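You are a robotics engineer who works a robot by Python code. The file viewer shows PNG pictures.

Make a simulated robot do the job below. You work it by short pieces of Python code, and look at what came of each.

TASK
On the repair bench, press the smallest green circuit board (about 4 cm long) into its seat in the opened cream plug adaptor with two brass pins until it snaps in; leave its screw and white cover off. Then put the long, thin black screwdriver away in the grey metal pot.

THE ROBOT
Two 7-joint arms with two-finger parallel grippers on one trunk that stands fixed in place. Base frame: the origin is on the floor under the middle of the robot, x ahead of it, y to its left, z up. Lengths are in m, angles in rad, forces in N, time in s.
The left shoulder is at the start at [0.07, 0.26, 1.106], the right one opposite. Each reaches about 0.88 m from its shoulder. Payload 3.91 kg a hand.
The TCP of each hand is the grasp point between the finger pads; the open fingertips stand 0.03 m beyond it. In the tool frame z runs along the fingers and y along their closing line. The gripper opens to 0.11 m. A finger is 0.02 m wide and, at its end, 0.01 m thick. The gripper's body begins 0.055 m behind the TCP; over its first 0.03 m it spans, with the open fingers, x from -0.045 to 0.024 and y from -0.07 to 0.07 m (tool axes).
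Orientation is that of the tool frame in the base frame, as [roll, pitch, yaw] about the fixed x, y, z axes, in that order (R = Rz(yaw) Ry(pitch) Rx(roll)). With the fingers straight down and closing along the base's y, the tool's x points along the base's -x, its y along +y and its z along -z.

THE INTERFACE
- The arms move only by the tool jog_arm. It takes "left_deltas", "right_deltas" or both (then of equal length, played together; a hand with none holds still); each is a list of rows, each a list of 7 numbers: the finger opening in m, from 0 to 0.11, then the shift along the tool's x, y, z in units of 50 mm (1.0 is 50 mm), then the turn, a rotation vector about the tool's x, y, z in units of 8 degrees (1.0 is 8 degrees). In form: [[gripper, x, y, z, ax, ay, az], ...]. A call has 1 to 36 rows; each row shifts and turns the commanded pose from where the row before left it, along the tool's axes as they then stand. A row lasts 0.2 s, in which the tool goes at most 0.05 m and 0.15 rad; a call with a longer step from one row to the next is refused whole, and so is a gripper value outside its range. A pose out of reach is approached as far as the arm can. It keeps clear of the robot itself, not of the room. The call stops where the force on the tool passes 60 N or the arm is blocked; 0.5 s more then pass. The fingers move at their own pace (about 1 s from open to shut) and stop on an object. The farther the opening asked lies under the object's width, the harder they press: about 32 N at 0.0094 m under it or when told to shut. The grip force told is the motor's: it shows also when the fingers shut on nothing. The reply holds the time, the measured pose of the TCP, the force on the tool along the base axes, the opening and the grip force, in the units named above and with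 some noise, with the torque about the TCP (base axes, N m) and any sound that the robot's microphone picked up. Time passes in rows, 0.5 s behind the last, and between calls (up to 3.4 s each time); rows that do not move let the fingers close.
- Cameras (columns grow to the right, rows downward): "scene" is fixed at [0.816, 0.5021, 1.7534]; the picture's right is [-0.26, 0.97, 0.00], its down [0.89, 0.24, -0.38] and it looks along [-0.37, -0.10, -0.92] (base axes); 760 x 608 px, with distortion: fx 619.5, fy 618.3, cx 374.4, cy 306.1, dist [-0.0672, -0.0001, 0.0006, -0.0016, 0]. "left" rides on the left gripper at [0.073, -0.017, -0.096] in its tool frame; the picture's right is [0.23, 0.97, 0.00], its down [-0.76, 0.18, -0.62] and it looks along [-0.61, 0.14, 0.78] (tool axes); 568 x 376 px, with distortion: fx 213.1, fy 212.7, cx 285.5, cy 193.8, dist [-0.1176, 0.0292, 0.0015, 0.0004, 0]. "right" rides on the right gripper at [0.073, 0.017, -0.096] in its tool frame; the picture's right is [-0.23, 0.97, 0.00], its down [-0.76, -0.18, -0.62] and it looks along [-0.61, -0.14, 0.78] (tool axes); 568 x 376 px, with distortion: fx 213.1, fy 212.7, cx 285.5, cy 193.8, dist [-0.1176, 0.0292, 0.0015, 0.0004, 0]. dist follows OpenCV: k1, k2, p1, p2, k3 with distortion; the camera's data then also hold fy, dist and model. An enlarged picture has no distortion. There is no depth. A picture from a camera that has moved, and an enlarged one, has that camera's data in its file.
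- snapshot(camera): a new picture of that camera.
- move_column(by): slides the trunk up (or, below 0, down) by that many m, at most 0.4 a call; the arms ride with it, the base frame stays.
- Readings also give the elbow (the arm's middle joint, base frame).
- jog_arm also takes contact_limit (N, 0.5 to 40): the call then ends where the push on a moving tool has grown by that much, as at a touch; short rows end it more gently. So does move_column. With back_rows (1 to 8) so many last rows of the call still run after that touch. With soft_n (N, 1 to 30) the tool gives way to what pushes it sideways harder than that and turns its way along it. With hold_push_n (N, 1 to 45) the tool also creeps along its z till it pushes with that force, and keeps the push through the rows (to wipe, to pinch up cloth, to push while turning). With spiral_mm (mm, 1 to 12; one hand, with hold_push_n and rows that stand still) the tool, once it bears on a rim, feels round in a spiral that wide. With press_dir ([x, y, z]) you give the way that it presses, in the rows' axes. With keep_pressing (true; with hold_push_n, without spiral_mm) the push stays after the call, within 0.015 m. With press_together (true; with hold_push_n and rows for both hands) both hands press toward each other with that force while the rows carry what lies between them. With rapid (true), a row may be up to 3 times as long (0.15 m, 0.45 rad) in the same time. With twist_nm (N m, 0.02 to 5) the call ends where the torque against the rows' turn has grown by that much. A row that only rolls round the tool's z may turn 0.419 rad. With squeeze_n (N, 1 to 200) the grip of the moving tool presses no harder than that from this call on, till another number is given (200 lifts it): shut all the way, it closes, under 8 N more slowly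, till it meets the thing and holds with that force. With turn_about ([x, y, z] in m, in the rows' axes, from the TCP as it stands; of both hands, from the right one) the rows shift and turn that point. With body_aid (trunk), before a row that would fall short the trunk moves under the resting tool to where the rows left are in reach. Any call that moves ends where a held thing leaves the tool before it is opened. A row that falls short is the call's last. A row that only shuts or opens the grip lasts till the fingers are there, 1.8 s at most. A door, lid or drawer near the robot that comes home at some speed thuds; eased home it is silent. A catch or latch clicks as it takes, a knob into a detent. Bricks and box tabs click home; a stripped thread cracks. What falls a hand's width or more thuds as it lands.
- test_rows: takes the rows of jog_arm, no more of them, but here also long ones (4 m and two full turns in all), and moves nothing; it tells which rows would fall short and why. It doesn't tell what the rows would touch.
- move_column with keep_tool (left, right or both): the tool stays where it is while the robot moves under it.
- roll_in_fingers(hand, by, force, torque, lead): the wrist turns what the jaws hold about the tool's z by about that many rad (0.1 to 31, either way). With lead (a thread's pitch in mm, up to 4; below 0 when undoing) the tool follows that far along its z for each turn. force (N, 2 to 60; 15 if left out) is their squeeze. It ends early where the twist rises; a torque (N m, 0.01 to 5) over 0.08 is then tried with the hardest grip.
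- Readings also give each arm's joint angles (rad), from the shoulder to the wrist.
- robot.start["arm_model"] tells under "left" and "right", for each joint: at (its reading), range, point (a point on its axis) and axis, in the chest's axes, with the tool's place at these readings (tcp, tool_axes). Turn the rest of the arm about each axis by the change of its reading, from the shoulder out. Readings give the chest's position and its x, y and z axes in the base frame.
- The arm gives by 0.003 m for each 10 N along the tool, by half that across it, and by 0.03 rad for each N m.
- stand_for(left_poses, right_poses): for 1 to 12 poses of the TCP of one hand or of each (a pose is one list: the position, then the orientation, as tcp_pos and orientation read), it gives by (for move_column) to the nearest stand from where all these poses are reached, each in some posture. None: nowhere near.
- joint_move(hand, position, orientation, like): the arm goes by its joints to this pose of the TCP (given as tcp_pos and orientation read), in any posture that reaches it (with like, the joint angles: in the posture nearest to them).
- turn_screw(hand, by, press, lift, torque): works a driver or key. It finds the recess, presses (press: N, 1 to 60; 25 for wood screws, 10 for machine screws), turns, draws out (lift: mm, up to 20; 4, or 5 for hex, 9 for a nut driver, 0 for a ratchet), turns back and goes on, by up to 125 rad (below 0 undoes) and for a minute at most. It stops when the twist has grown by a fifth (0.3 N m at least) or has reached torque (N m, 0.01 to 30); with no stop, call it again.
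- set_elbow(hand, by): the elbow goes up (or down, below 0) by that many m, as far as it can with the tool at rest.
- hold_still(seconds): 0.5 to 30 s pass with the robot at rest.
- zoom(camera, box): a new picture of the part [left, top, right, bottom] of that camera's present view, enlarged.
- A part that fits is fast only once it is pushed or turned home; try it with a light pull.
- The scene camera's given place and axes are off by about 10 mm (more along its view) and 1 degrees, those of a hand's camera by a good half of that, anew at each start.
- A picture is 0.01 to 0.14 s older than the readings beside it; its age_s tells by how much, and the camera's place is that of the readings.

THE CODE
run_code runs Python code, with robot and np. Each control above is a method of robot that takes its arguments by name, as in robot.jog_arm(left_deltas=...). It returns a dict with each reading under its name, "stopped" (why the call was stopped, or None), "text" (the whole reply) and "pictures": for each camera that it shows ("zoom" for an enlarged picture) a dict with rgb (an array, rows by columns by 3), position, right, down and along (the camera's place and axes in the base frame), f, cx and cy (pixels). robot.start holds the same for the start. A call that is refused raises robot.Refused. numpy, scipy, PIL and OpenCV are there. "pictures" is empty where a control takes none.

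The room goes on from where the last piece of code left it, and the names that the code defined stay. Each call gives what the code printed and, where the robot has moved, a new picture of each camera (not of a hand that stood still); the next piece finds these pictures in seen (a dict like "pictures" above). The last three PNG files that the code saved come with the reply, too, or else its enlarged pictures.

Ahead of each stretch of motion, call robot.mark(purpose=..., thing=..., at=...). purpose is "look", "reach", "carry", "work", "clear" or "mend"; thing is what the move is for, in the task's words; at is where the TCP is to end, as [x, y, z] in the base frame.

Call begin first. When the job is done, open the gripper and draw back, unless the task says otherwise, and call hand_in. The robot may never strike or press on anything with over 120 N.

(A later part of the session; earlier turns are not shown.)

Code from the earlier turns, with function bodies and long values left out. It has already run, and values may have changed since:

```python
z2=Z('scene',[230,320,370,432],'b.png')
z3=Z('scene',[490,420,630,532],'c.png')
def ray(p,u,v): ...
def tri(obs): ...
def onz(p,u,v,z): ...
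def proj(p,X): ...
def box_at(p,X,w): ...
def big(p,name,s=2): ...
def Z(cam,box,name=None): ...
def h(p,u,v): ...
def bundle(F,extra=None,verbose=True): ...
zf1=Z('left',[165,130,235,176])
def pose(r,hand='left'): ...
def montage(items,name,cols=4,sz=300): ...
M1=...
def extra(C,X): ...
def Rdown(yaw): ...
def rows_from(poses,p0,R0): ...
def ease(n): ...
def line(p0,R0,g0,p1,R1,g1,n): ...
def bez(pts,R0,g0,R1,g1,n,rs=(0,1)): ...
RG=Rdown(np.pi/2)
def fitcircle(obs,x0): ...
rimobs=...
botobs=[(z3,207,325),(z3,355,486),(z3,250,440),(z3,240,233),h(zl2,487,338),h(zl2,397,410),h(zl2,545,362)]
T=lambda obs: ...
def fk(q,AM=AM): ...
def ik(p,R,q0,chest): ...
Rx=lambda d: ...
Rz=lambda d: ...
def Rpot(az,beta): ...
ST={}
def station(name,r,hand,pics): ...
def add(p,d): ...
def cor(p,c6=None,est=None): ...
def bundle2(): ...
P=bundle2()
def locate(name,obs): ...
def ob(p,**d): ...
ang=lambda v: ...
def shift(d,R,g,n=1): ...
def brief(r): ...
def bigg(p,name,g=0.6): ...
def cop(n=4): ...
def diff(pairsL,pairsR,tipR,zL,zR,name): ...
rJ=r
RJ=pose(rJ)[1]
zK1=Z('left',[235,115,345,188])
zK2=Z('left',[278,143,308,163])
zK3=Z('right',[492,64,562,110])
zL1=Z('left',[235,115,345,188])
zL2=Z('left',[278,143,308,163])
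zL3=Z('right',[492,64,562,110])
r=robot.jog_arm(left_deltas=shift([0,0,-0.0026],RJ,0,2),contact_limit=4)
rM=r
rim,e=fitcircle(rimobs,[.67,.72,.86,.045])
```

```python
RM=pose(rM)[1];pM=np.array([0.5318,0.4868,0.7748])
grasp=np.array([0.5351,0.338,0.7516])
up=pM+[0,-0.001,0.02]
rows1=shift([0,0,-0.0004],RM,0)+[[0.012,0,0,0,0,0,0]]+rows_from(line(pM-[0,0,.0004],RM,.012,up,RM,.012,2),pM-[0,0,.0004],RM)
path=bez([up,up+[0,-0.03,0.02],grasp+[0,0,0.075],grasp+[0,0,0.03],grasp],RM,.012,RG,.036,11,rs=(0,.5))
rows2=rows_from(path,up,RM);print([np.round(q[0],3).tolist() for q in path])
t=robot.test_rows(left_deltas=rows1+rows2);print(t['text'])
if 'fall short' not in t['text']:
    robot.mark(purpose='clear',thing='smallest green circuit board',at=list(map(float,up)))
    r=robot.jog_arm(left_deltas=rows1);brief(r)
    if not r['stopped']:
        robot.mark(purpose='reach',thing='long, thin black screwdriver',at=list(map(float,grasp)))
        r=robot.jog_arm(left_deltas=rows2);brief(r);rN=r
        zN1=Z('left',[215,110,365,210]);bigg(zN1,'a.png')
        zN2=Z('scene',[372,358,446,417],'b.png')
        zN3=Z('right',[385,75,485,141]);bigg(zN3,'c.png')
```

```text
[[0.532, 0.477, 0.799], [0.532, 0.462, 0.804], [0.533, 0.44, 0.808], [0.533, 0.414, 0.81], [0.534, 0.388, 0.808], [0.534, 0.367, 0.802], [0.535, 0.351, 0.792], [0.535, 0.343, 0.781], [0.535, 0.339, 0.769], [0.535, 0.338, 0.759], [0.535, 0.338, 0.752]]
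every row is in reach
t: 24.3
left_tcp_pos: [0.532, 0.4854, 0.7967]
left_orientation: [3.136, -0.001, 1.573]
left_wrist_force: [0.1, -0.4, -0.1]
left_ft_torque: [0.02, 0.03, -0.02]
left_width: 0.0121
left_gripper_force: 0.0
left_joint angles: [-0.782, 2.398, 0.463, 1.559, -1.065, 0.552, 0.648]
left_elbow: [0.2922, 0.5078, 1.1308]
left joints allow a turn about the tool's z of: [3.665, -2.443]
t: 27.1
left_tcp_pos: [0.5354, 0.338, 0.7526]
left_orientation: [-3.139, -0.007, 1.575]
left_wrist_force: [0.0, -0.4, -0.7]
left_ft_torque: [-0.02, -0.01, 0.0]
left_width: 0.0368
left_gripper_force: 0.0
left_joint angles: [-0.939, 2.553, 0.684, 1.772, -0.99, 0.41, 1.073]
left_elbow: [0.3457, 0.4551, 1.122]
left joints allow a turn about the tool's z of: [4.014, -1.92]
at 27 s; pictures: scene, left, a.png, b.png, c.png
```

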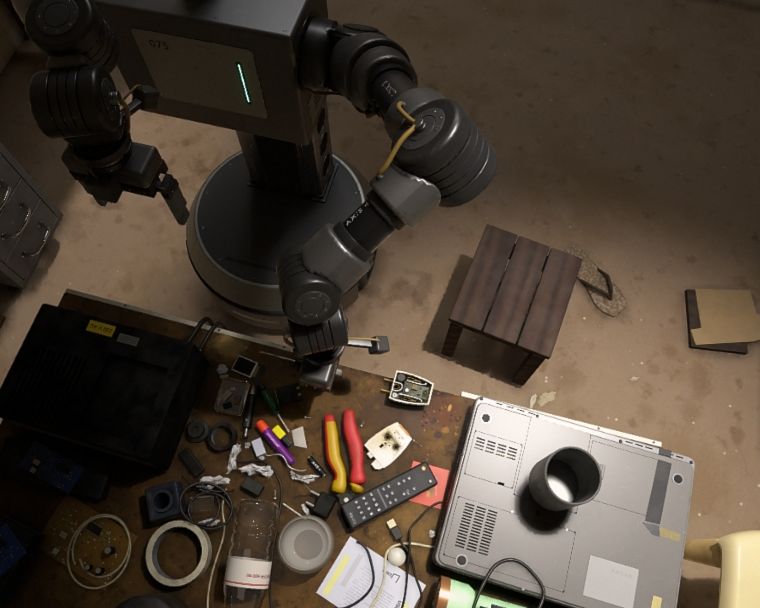

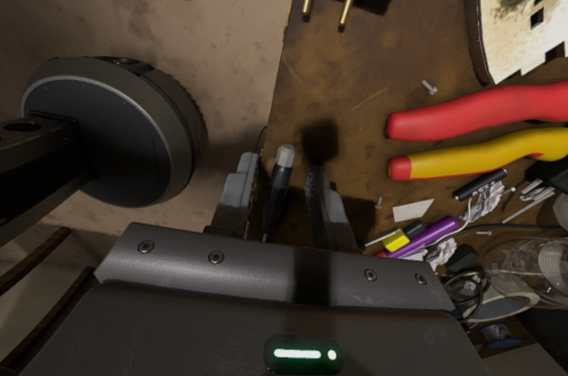

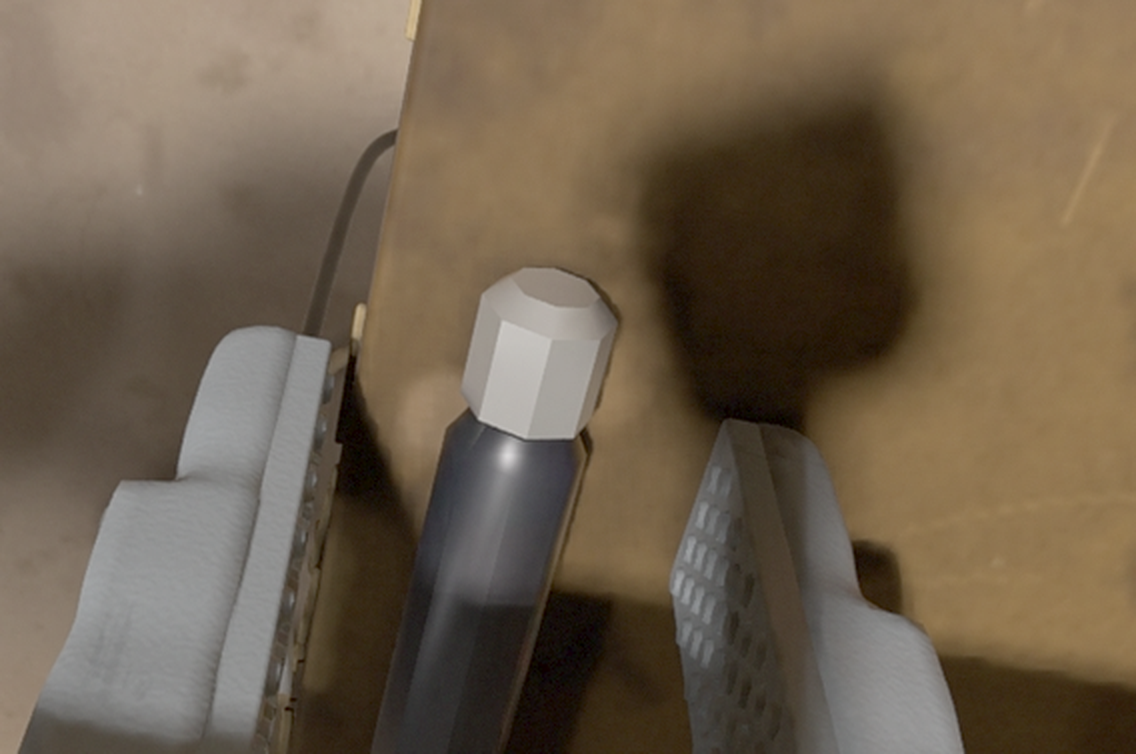

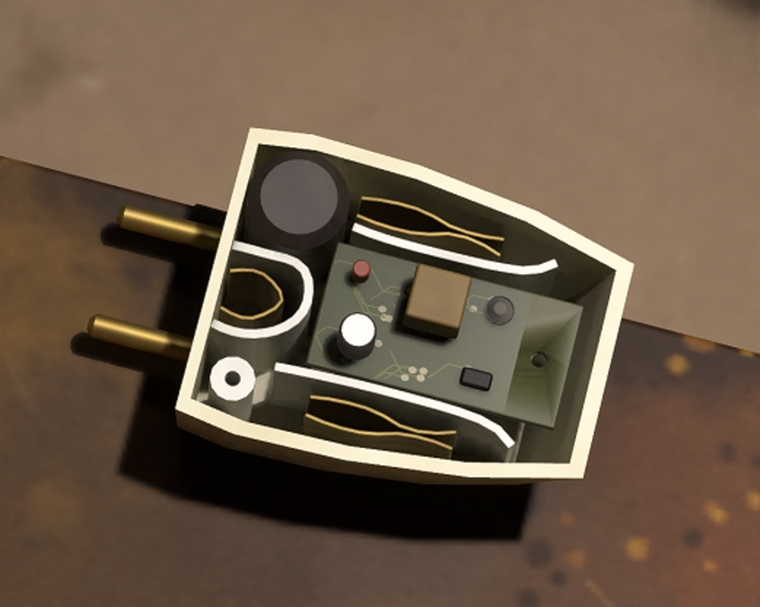

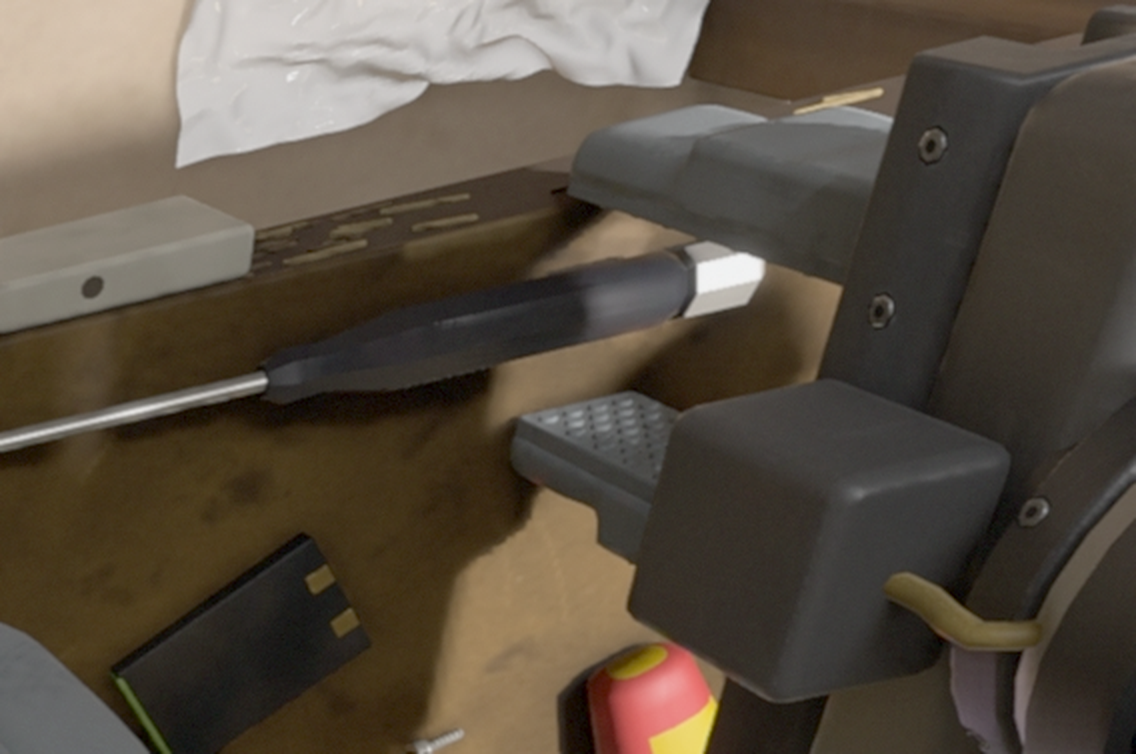

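```python
RN=pose(rN)[1]
r=robot.jog_arm(left_deltas=shift([0,0,-0.0007],RN,0.03)+[[0]*7]);brief(r);rO=r
zO1=Z('left',[215,130,365,245]);bigg(zO1,'a.png')
zO3=Z('right',[365,75,485,141]);bigg(zO3,'c.png')
station('LO',rO,'left',[zO1]);zO3['st']='RB'
pO=ST['LO']['est'];RO=ST['LO']['R'];print(pO)
tipT=RO.T@(np.array([.5352,.2137,.7270])-pO);endT=RO.T@(np.array([.535,.360,.7262])-pO);print(tipT,endT)
az=48;rad=np.array([np.cos(np.radians(az)),np.sin(np.radians(az)),0]);pc=np.array([.6303,.726,0])
RP=Rpot(az,25)
over=pc-0.012*rad+[0,0,0.885]-RP@tipT;print(over)
path=bez([pO,pO+[0,0,.12],pO+[0.02,0.16,.26],over+[-.01,-.04,.04],over],RO,0,RP,0,20,rs=(0.12,0.9))
for q,Q,_ in path: print(np.round(q,3),np.round(q+Q@tipT,3))
rowsC=rows_from(path,pO,RO);a=np.array(rowsC);print(np.linalg.norm(a[:,1:4],axis=1).max(),np.linalg.norm(a[:,4:],axis=1).max())
low=pc-0.019*rad+[0,0,0.765]-RP@tipT
print(robot.test_rows(left_deltas=rowsC+rows_from([(low,RP,0),(low-0.1*RP[:,2],RP,0)],over,RP))['text'])
```

```text
t: 28.0
left_tcp_pos: [0.5357, 0.3382, 0.7524]
left_orientation: [-3.139, -0.006, 1.575]
left_wrist_force: [-0.5, -0.1, 0.5]
left_ft_torque: [0.02, 0.01, 0.02]
left_width: 0.0127
left_gripper_force: 32.5
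left_joint angles: [-0.939, 2.553, 0.682, 1.77, -0.99, 0.41, 1.072]
left_elbow: [0.3473, 0.4562, 1.1175]
left joints allow a turn about the tool's z of: [4.014, -1.92]
[0.5355 0.3383 0.751 ]
[-0.1247 -0.0008  0.0233] [ 0.0216 -0.0004  0.0249]
[0.644  0.7401 1.0079]
[0.536 0.339 0.765] [0.535 0.214 0.741]
[0.536 0.342 0.782] [0.536 0.218 0.758]
[0.537 0.348 0.802] [0.537 0.224 0.778]
[0.539 0.359 0.825] [0.536 0.235 0.796]
[0.541 0.374 0.85 ] [0.534 0.253 0.811]
[0.545 0.394 0.875] [0.534 0.277 0.827]
[0.551 0.418 0.901] [0.535 0.306 0.843]
[0.557 0.447 0.925] [0.538 0.341 0.859]
[0.565 0.479 0.948] [0.543 0.38  0.872]
[0.574 0.514 0.969] [0.55  0.423 0.884]
[0.584 0.549 0.986] [0.558 0.467 0.893]
[0.595 0.584 1.   ] [0.567 0.512 0.899]
[0.605 0.617 1.011] [0.578 0.555 0.903]
[0.614 0.648 1.017] [0.588 0.596 0.905]
[0.623 0.674 1.021] [0.597 0.632 0.904]
[0.63  0.696 1.021] [0.606 0.663 0.901]
[0.636 0.713 1.019] [0.614 0.689 0.897]
[0.64  0.726 1.016] [0.618 0.703 0.893]
[0.643 0.735 1.012] [0.621 0.712 0.889]
[0.644 0.74  1.008] [0.622 0.717 0.885]
0.8226182719826572 0.7597452918689941
every row is in reach
at 28 s; pictures: scene, left, a.png, c.png
```

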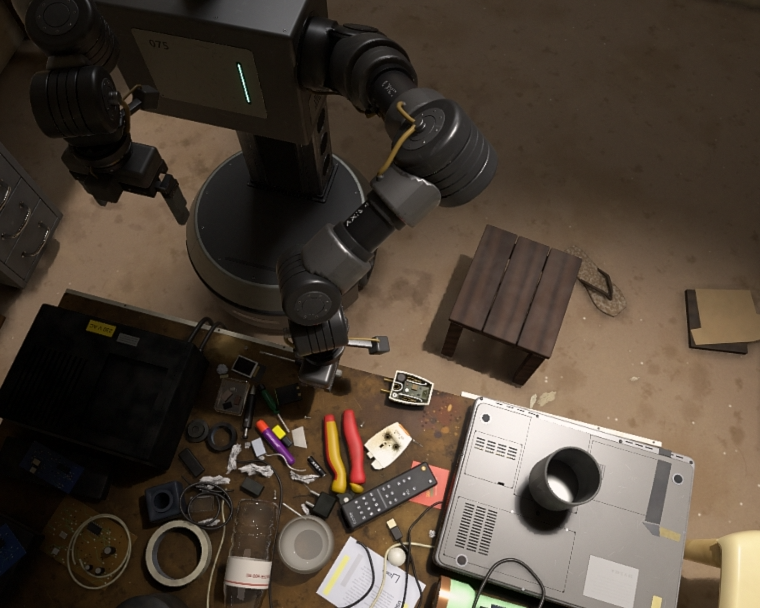

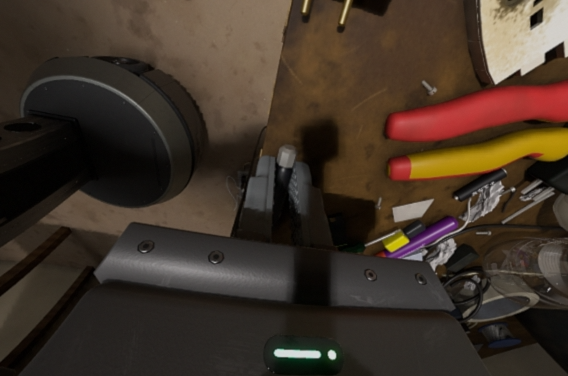

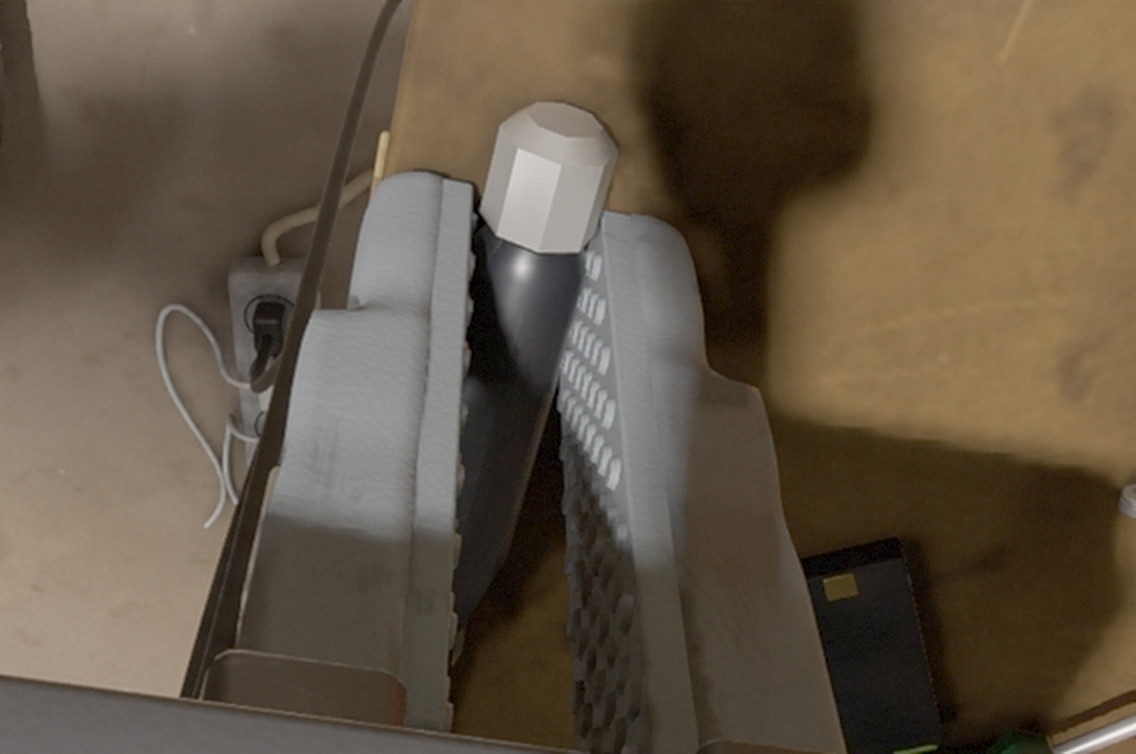

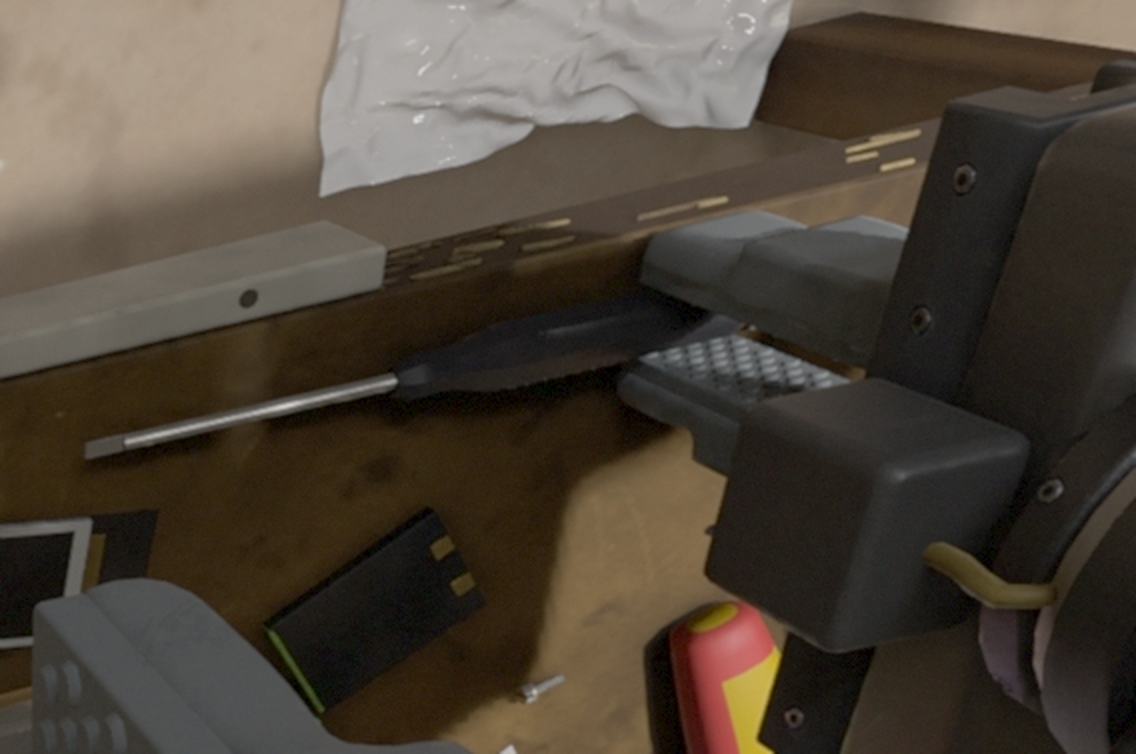

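```python
robot.mark(purpose='carry',thing='long, thin black screwdriver',at=list(map(float,low+[0,0,.002])))
r=robot.jog_arm(left_deltas=rowsC);brief(r);rP=r
zP1=Z('left',[205,130,375,245]);bigg(zP1,'a.png')
zP2=Z('scene',[490,400,690,560],'b.png')
station('LP',rP,'left',[zP1]);pP=ST['LP']['est'];RPm=ST['LP']['R']
print(pP,pP+RPm@tipT,'scene px tip,end',proj(cor(zP2),pP+RPm@tipT),proj(cor(zP2),pP+RPm@endT))
```

```text
t: 32.6
left_tcp_pos: [0.6448, 0.7412, 1.006]
left_orientation: [3.139, -1.131, 0.839]
left_wrist_force: [0.4, 0.5, 0.5]
left_ft_torque: [-0.03, -0.01, 0.04]
left_width: 0.0127
left_gripper_force: 31.7
left_joint angles: [-0.651, 2.3, 0.386, 1.148, -0.771, -0.26, -0.576]
left_elbow: [0.2512, 0.5345, 1.1359]
left joints allow a turn about the tool's z of: [2.793, -4.014]
[0.6449 0.742  1.0052] [0.623  0.7186 0.8824] scene px tip,end [307.1877 246.3054] [569.3094 364.6458]
at 33 s; pictures: scene, left, a.png, b.png
```

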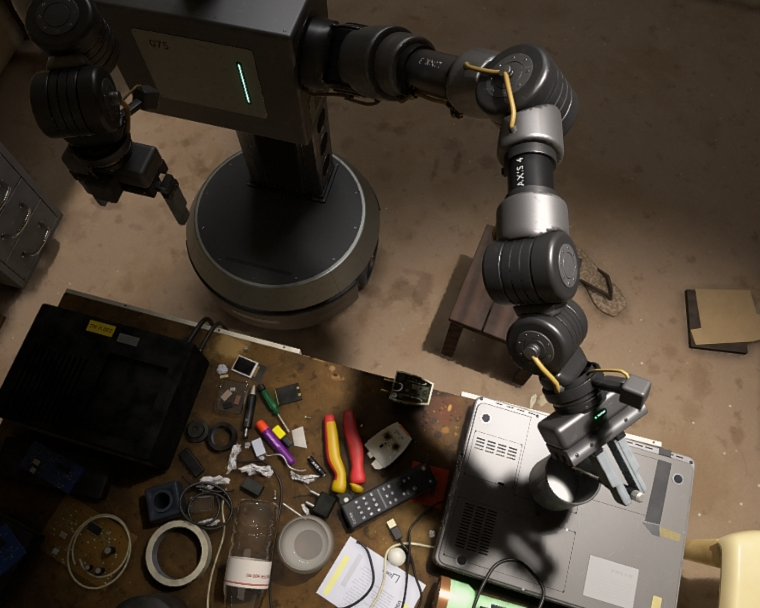

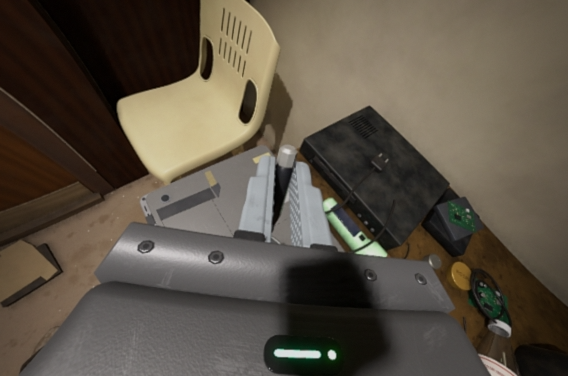

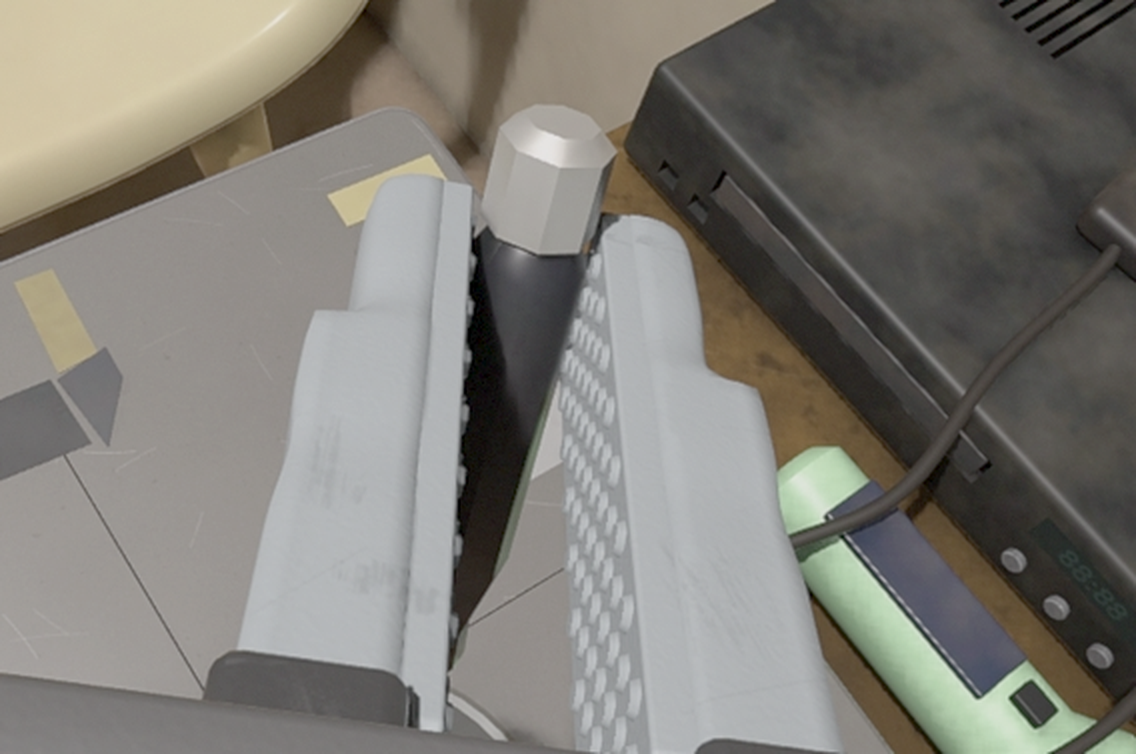

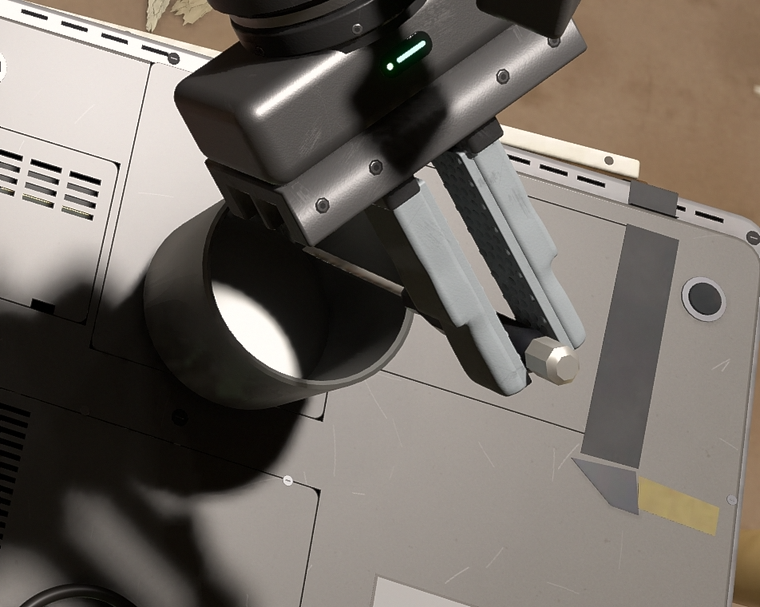

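```python
tip=pP+RPm@tipT
tg=pP+(pc-0.021*rad+[0,0,0.777]-tip)
r=robot.jog_arm(left_deltas=rows_from(bez([pP,(pP+tg)/2-0.004*rad,tg],RPm,0,RPm,0,8),pP,RPm));brief(r)
if not r['stopped'] and np.linalg.norm(r['left_wrist_force'])<2.5:
    r=robot.jog_arm(left_deltas=shift([0,0,-0.014],RPm,0,8),contact_limit=1.5);brief(r)
rQ=r
zQ1=Z('left',[205,130,375,245]);bigg(zQ1,'a.png')
zQ2=Z('scene',[500,420,650,540]);bigg(zQ2,'b.png',0.7)
station('LQ',rQ,'left',[zQ1]);pQ=ST['LQ']['est'];RQ=ST['LQ']['R'];print(pQ,pQ+RQ@tipT)
```

```text
t: 34.7
left_tcp_pos: [0.638, 0.7332, 0.9003]
left_orientation: [3.139, -1.131, 0.839]
left_wrist_force: [-0.2, -0.6, 0.5]
left_ft_torque: [0.0, -0.02, 0.01]
left_width: 0.0127
left_gripper_force: 31.8
left_joint angles: [-0.763, 2.203, 0.382, 1.333, -0.679, -0.473, -0.489]
left_elbow: [0.251, 0.5583, 1.0952]
left joints allow a turn about the tool's z of: [2.967, -3.84]
t: 36.7
left_tcp_pos: [0.6384, 0.7326, 0.8905]
left_orientation: [3.138, -1.129, 0.842]
left_wrist_force: [-0.1, 0.6, 1.2]
left_ft_torque: [-0.05, 0.02, -0.01]
left_width: 0.0127
left_gripper_force: 32.2
left_joint angles: [-0.78, 2.199, 0.379, 1.333, -0.663, -0.48, -0.485]
left_elbow: [0.2539, 0.5603, 1.092]
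left joints allow a turn about the tool's z of: [2.967, -3.84]
stopped in row 8 (left hand): the force on the tool changed by as much as was asked; the commanded pose now lies on the row's line, as far along as the tool got
[0.6385 0.7324 0.8889] [0.6165 0.7088 0.7662]
at 37 s; pictures: scene, left, a.png, b.png
```

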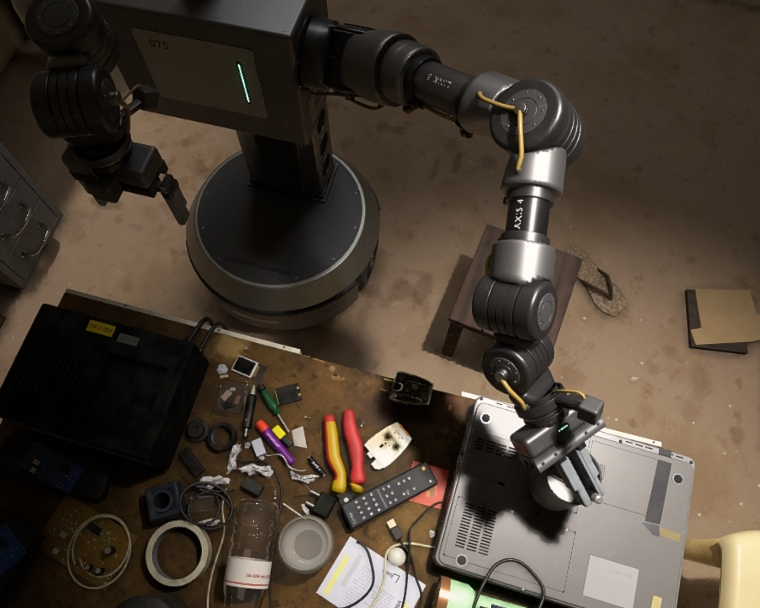

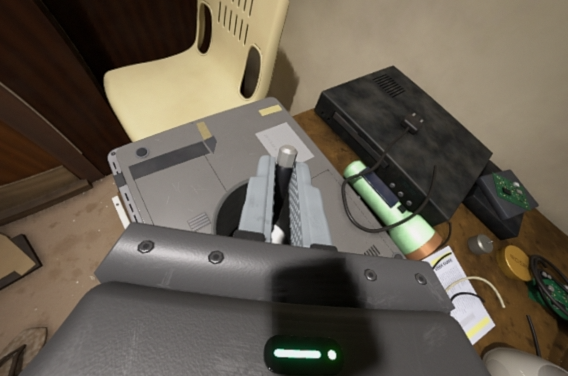

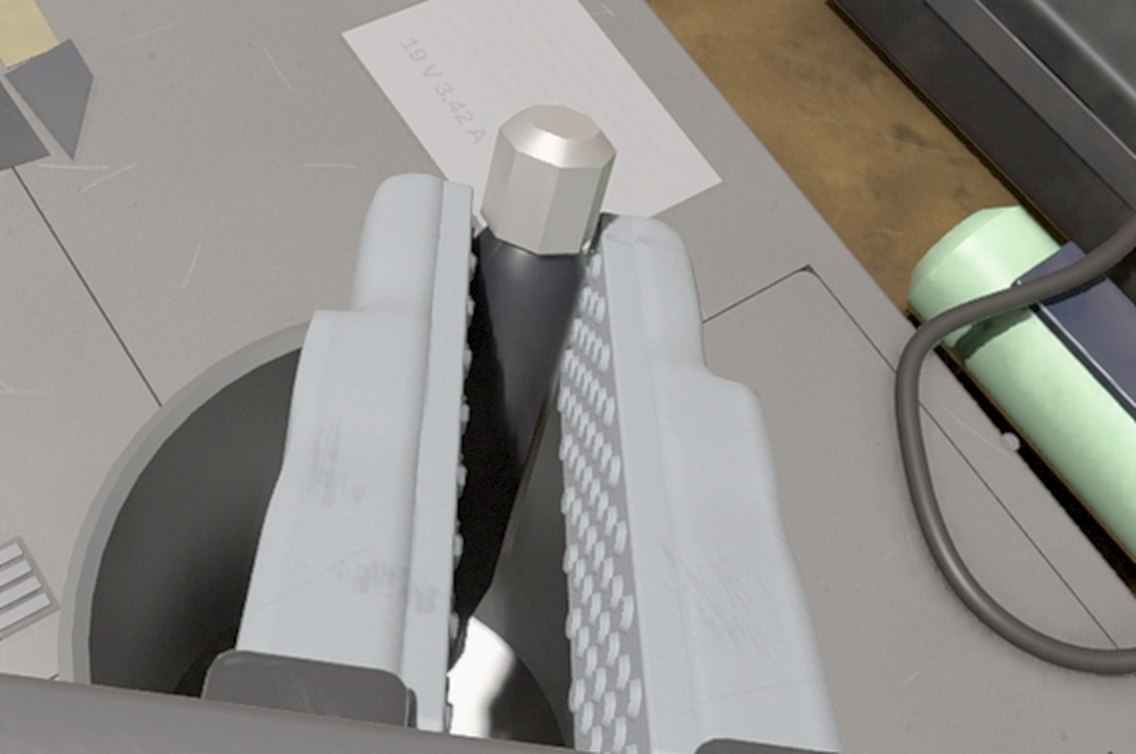

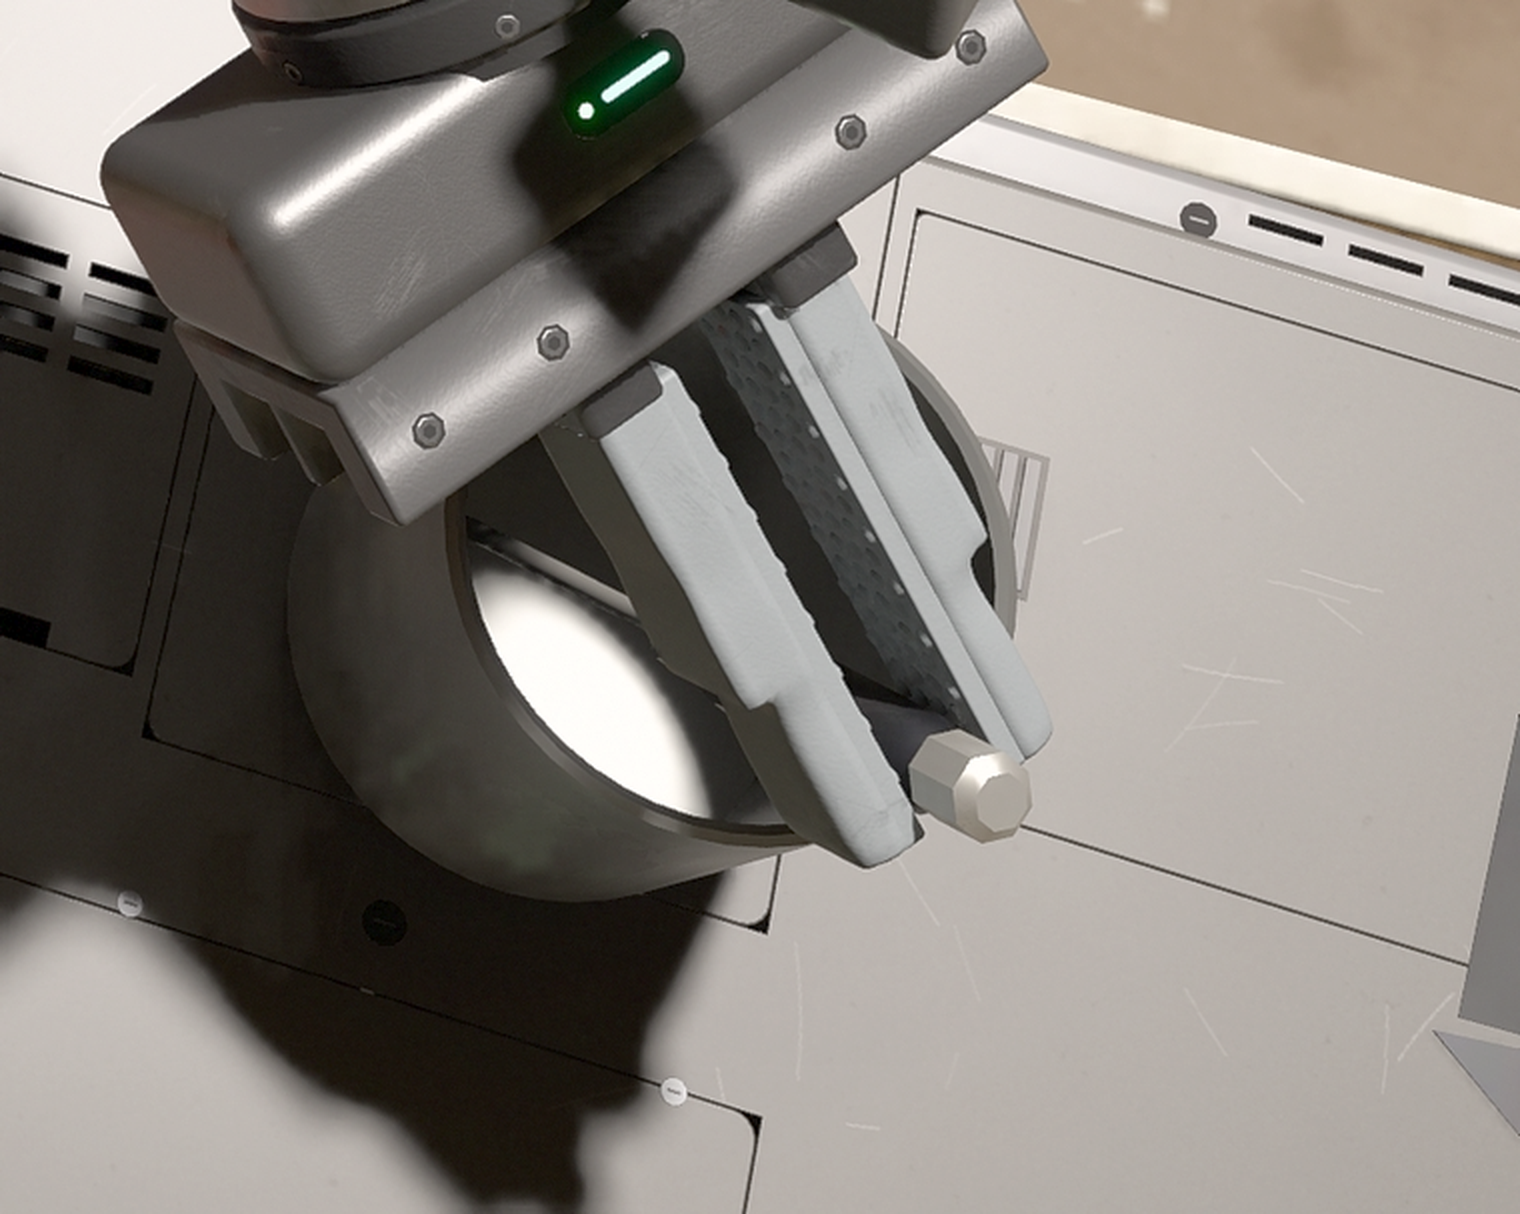

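```python
end=pQ-0.11*RQ[:,2]+[0,0,0.05]
robot.mark(purpose='clear',thing='long, thin black screwdriver',at=list(map(float,end)))
rows=[[0.018,0,0,0,0,0,0],[0.026,0,0,0,0,0,0]]+rows_from(bez([pQ,pQ-0.04*RQ[:,2]+[0,0,.008],end],RQ,.026,RQ,.06,7),pQ,RQ)
t=robot.test_rows(left_deltas=rows);print(t['text'])
if 'fall short' not in t['text']:
    r=robot.jog_arm(left_deltas=rows);brief(r)
    a=Z('scene',[500,420,650,540]);bigg(a,'a.png',0.7)
    b=Z('scene',[330,350,450,446],'b.png')
    c=Z('left',[205,130,375,245]);bigg(c,'c.png')
```

```text
every row is in reach
t: 39.7
left_tcp_pos: [0.5724, 0.6588, 0.9878]
left_orientation: [3.132, -1.128, 0.84]
left_wrist_force: [-0.3, 0.4, -0.7]
left_ft_torque: [0.01, 0.01, 0.01]
left_width: 0.0594
left_gripper_force: 0.1
left_joint angles: [-0.4, 2.21, 0.375, 1.698, -1.056, -0.524, -0.298]
left_elbow: [0.1864, 0.559, 1.1518]
left joints allow a turn about the tool's z of: [2.967, -3.491]
at 40 s; pictures: scene, left, a.png, b.png, c.png
```

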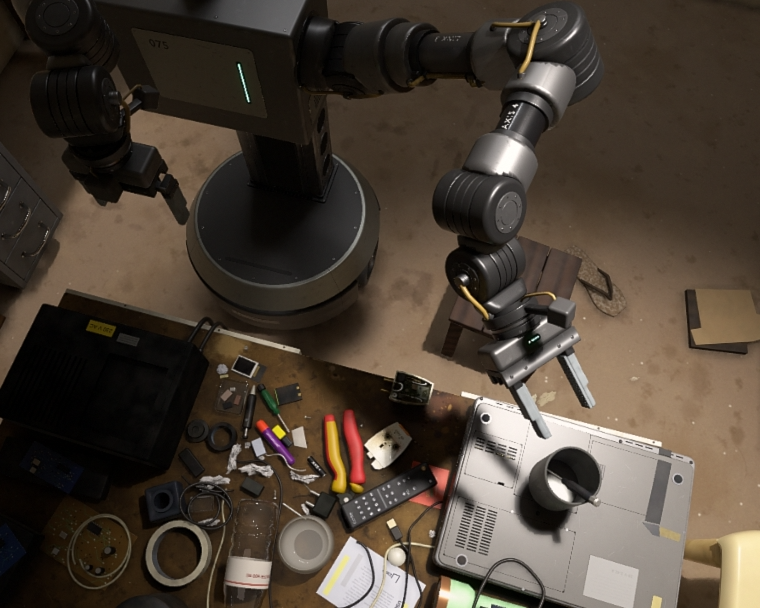

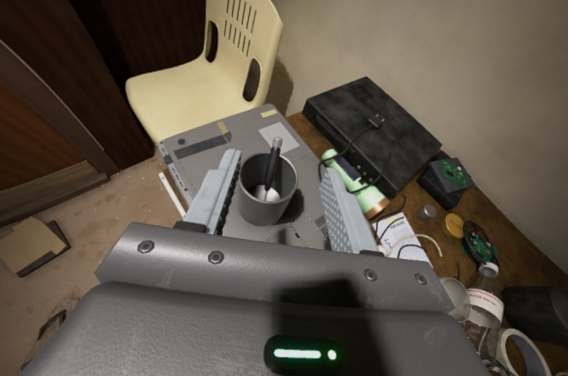

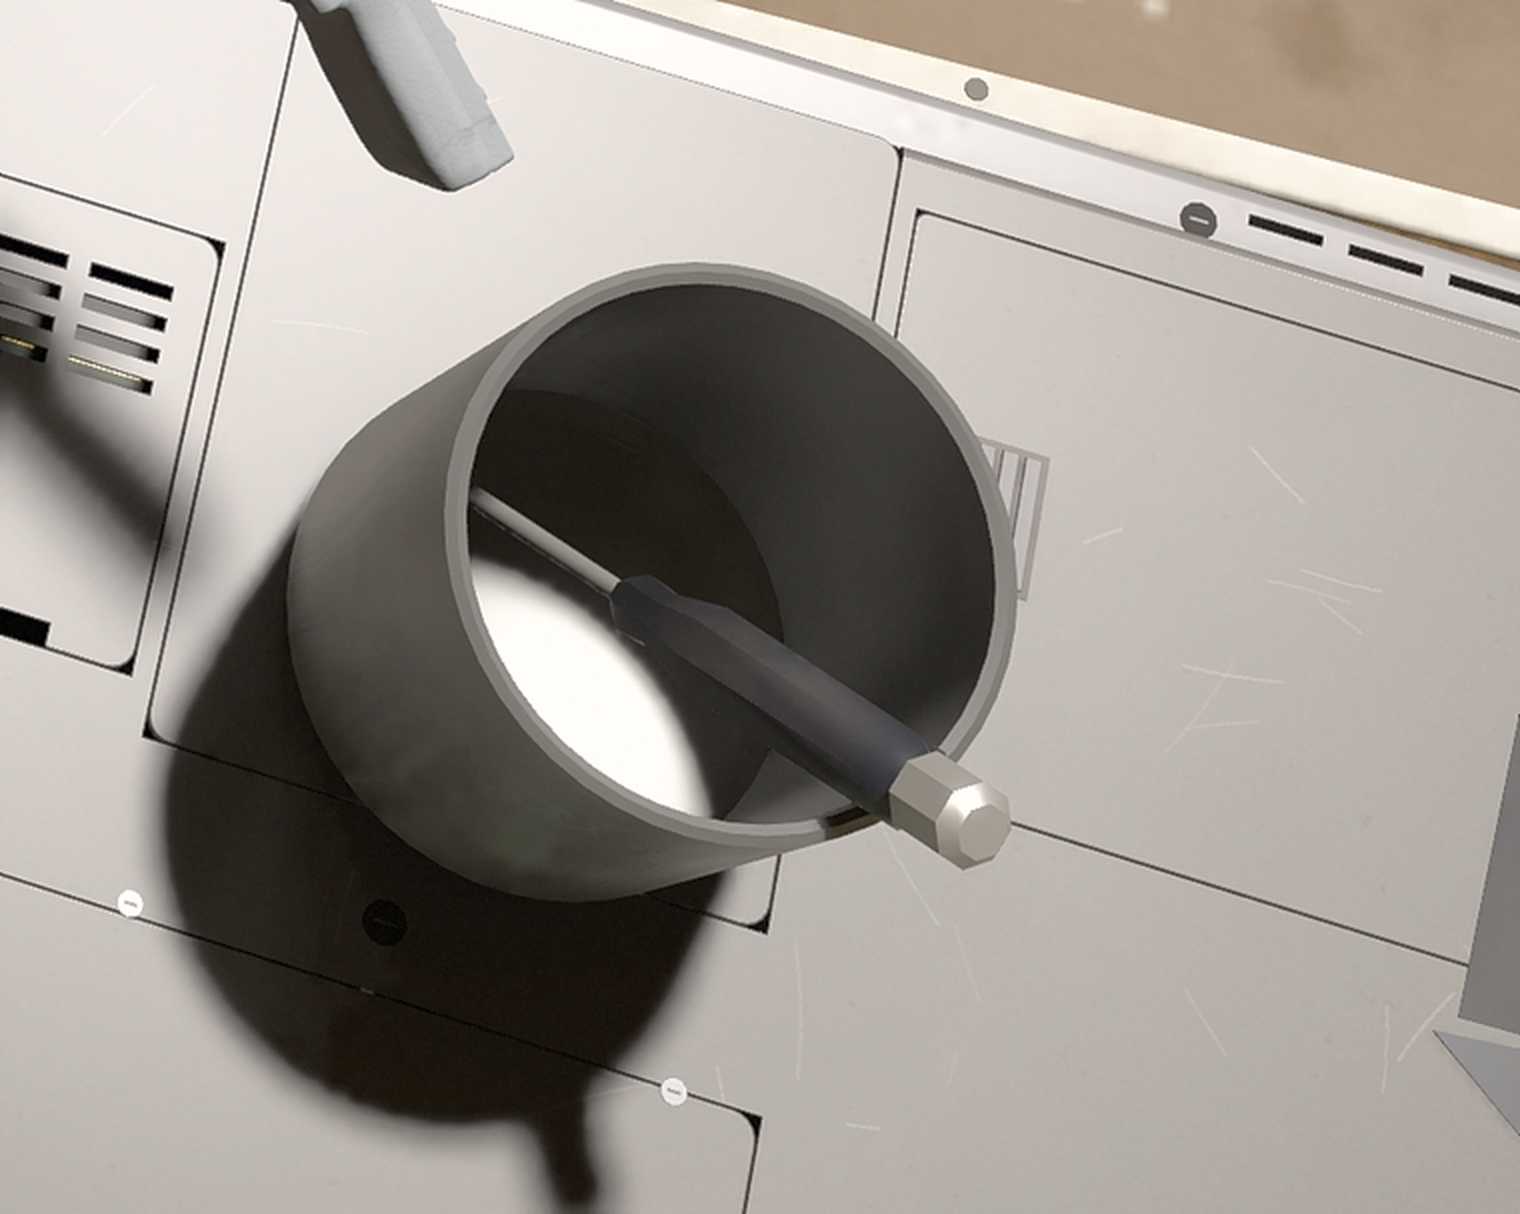

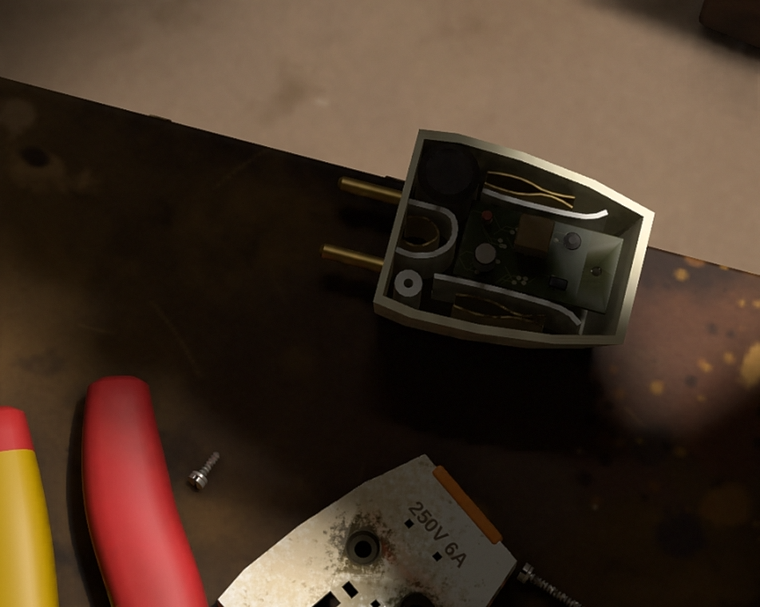

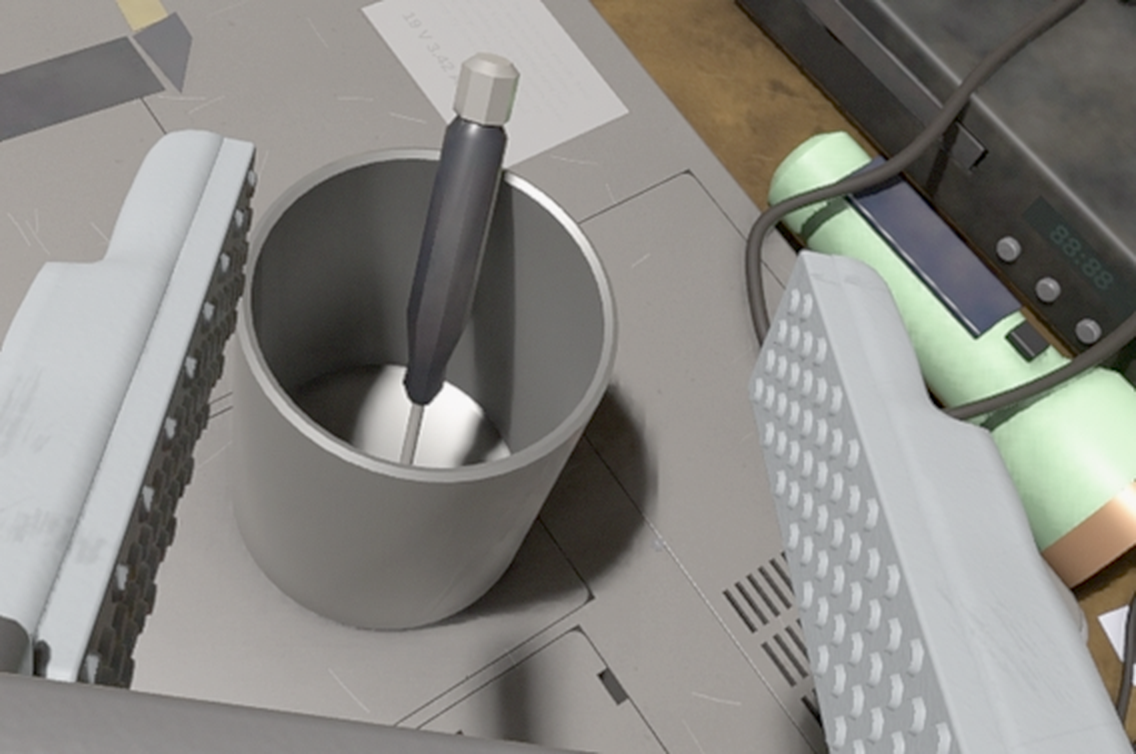

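Request:
hand_in()

```text
Handed in.
```

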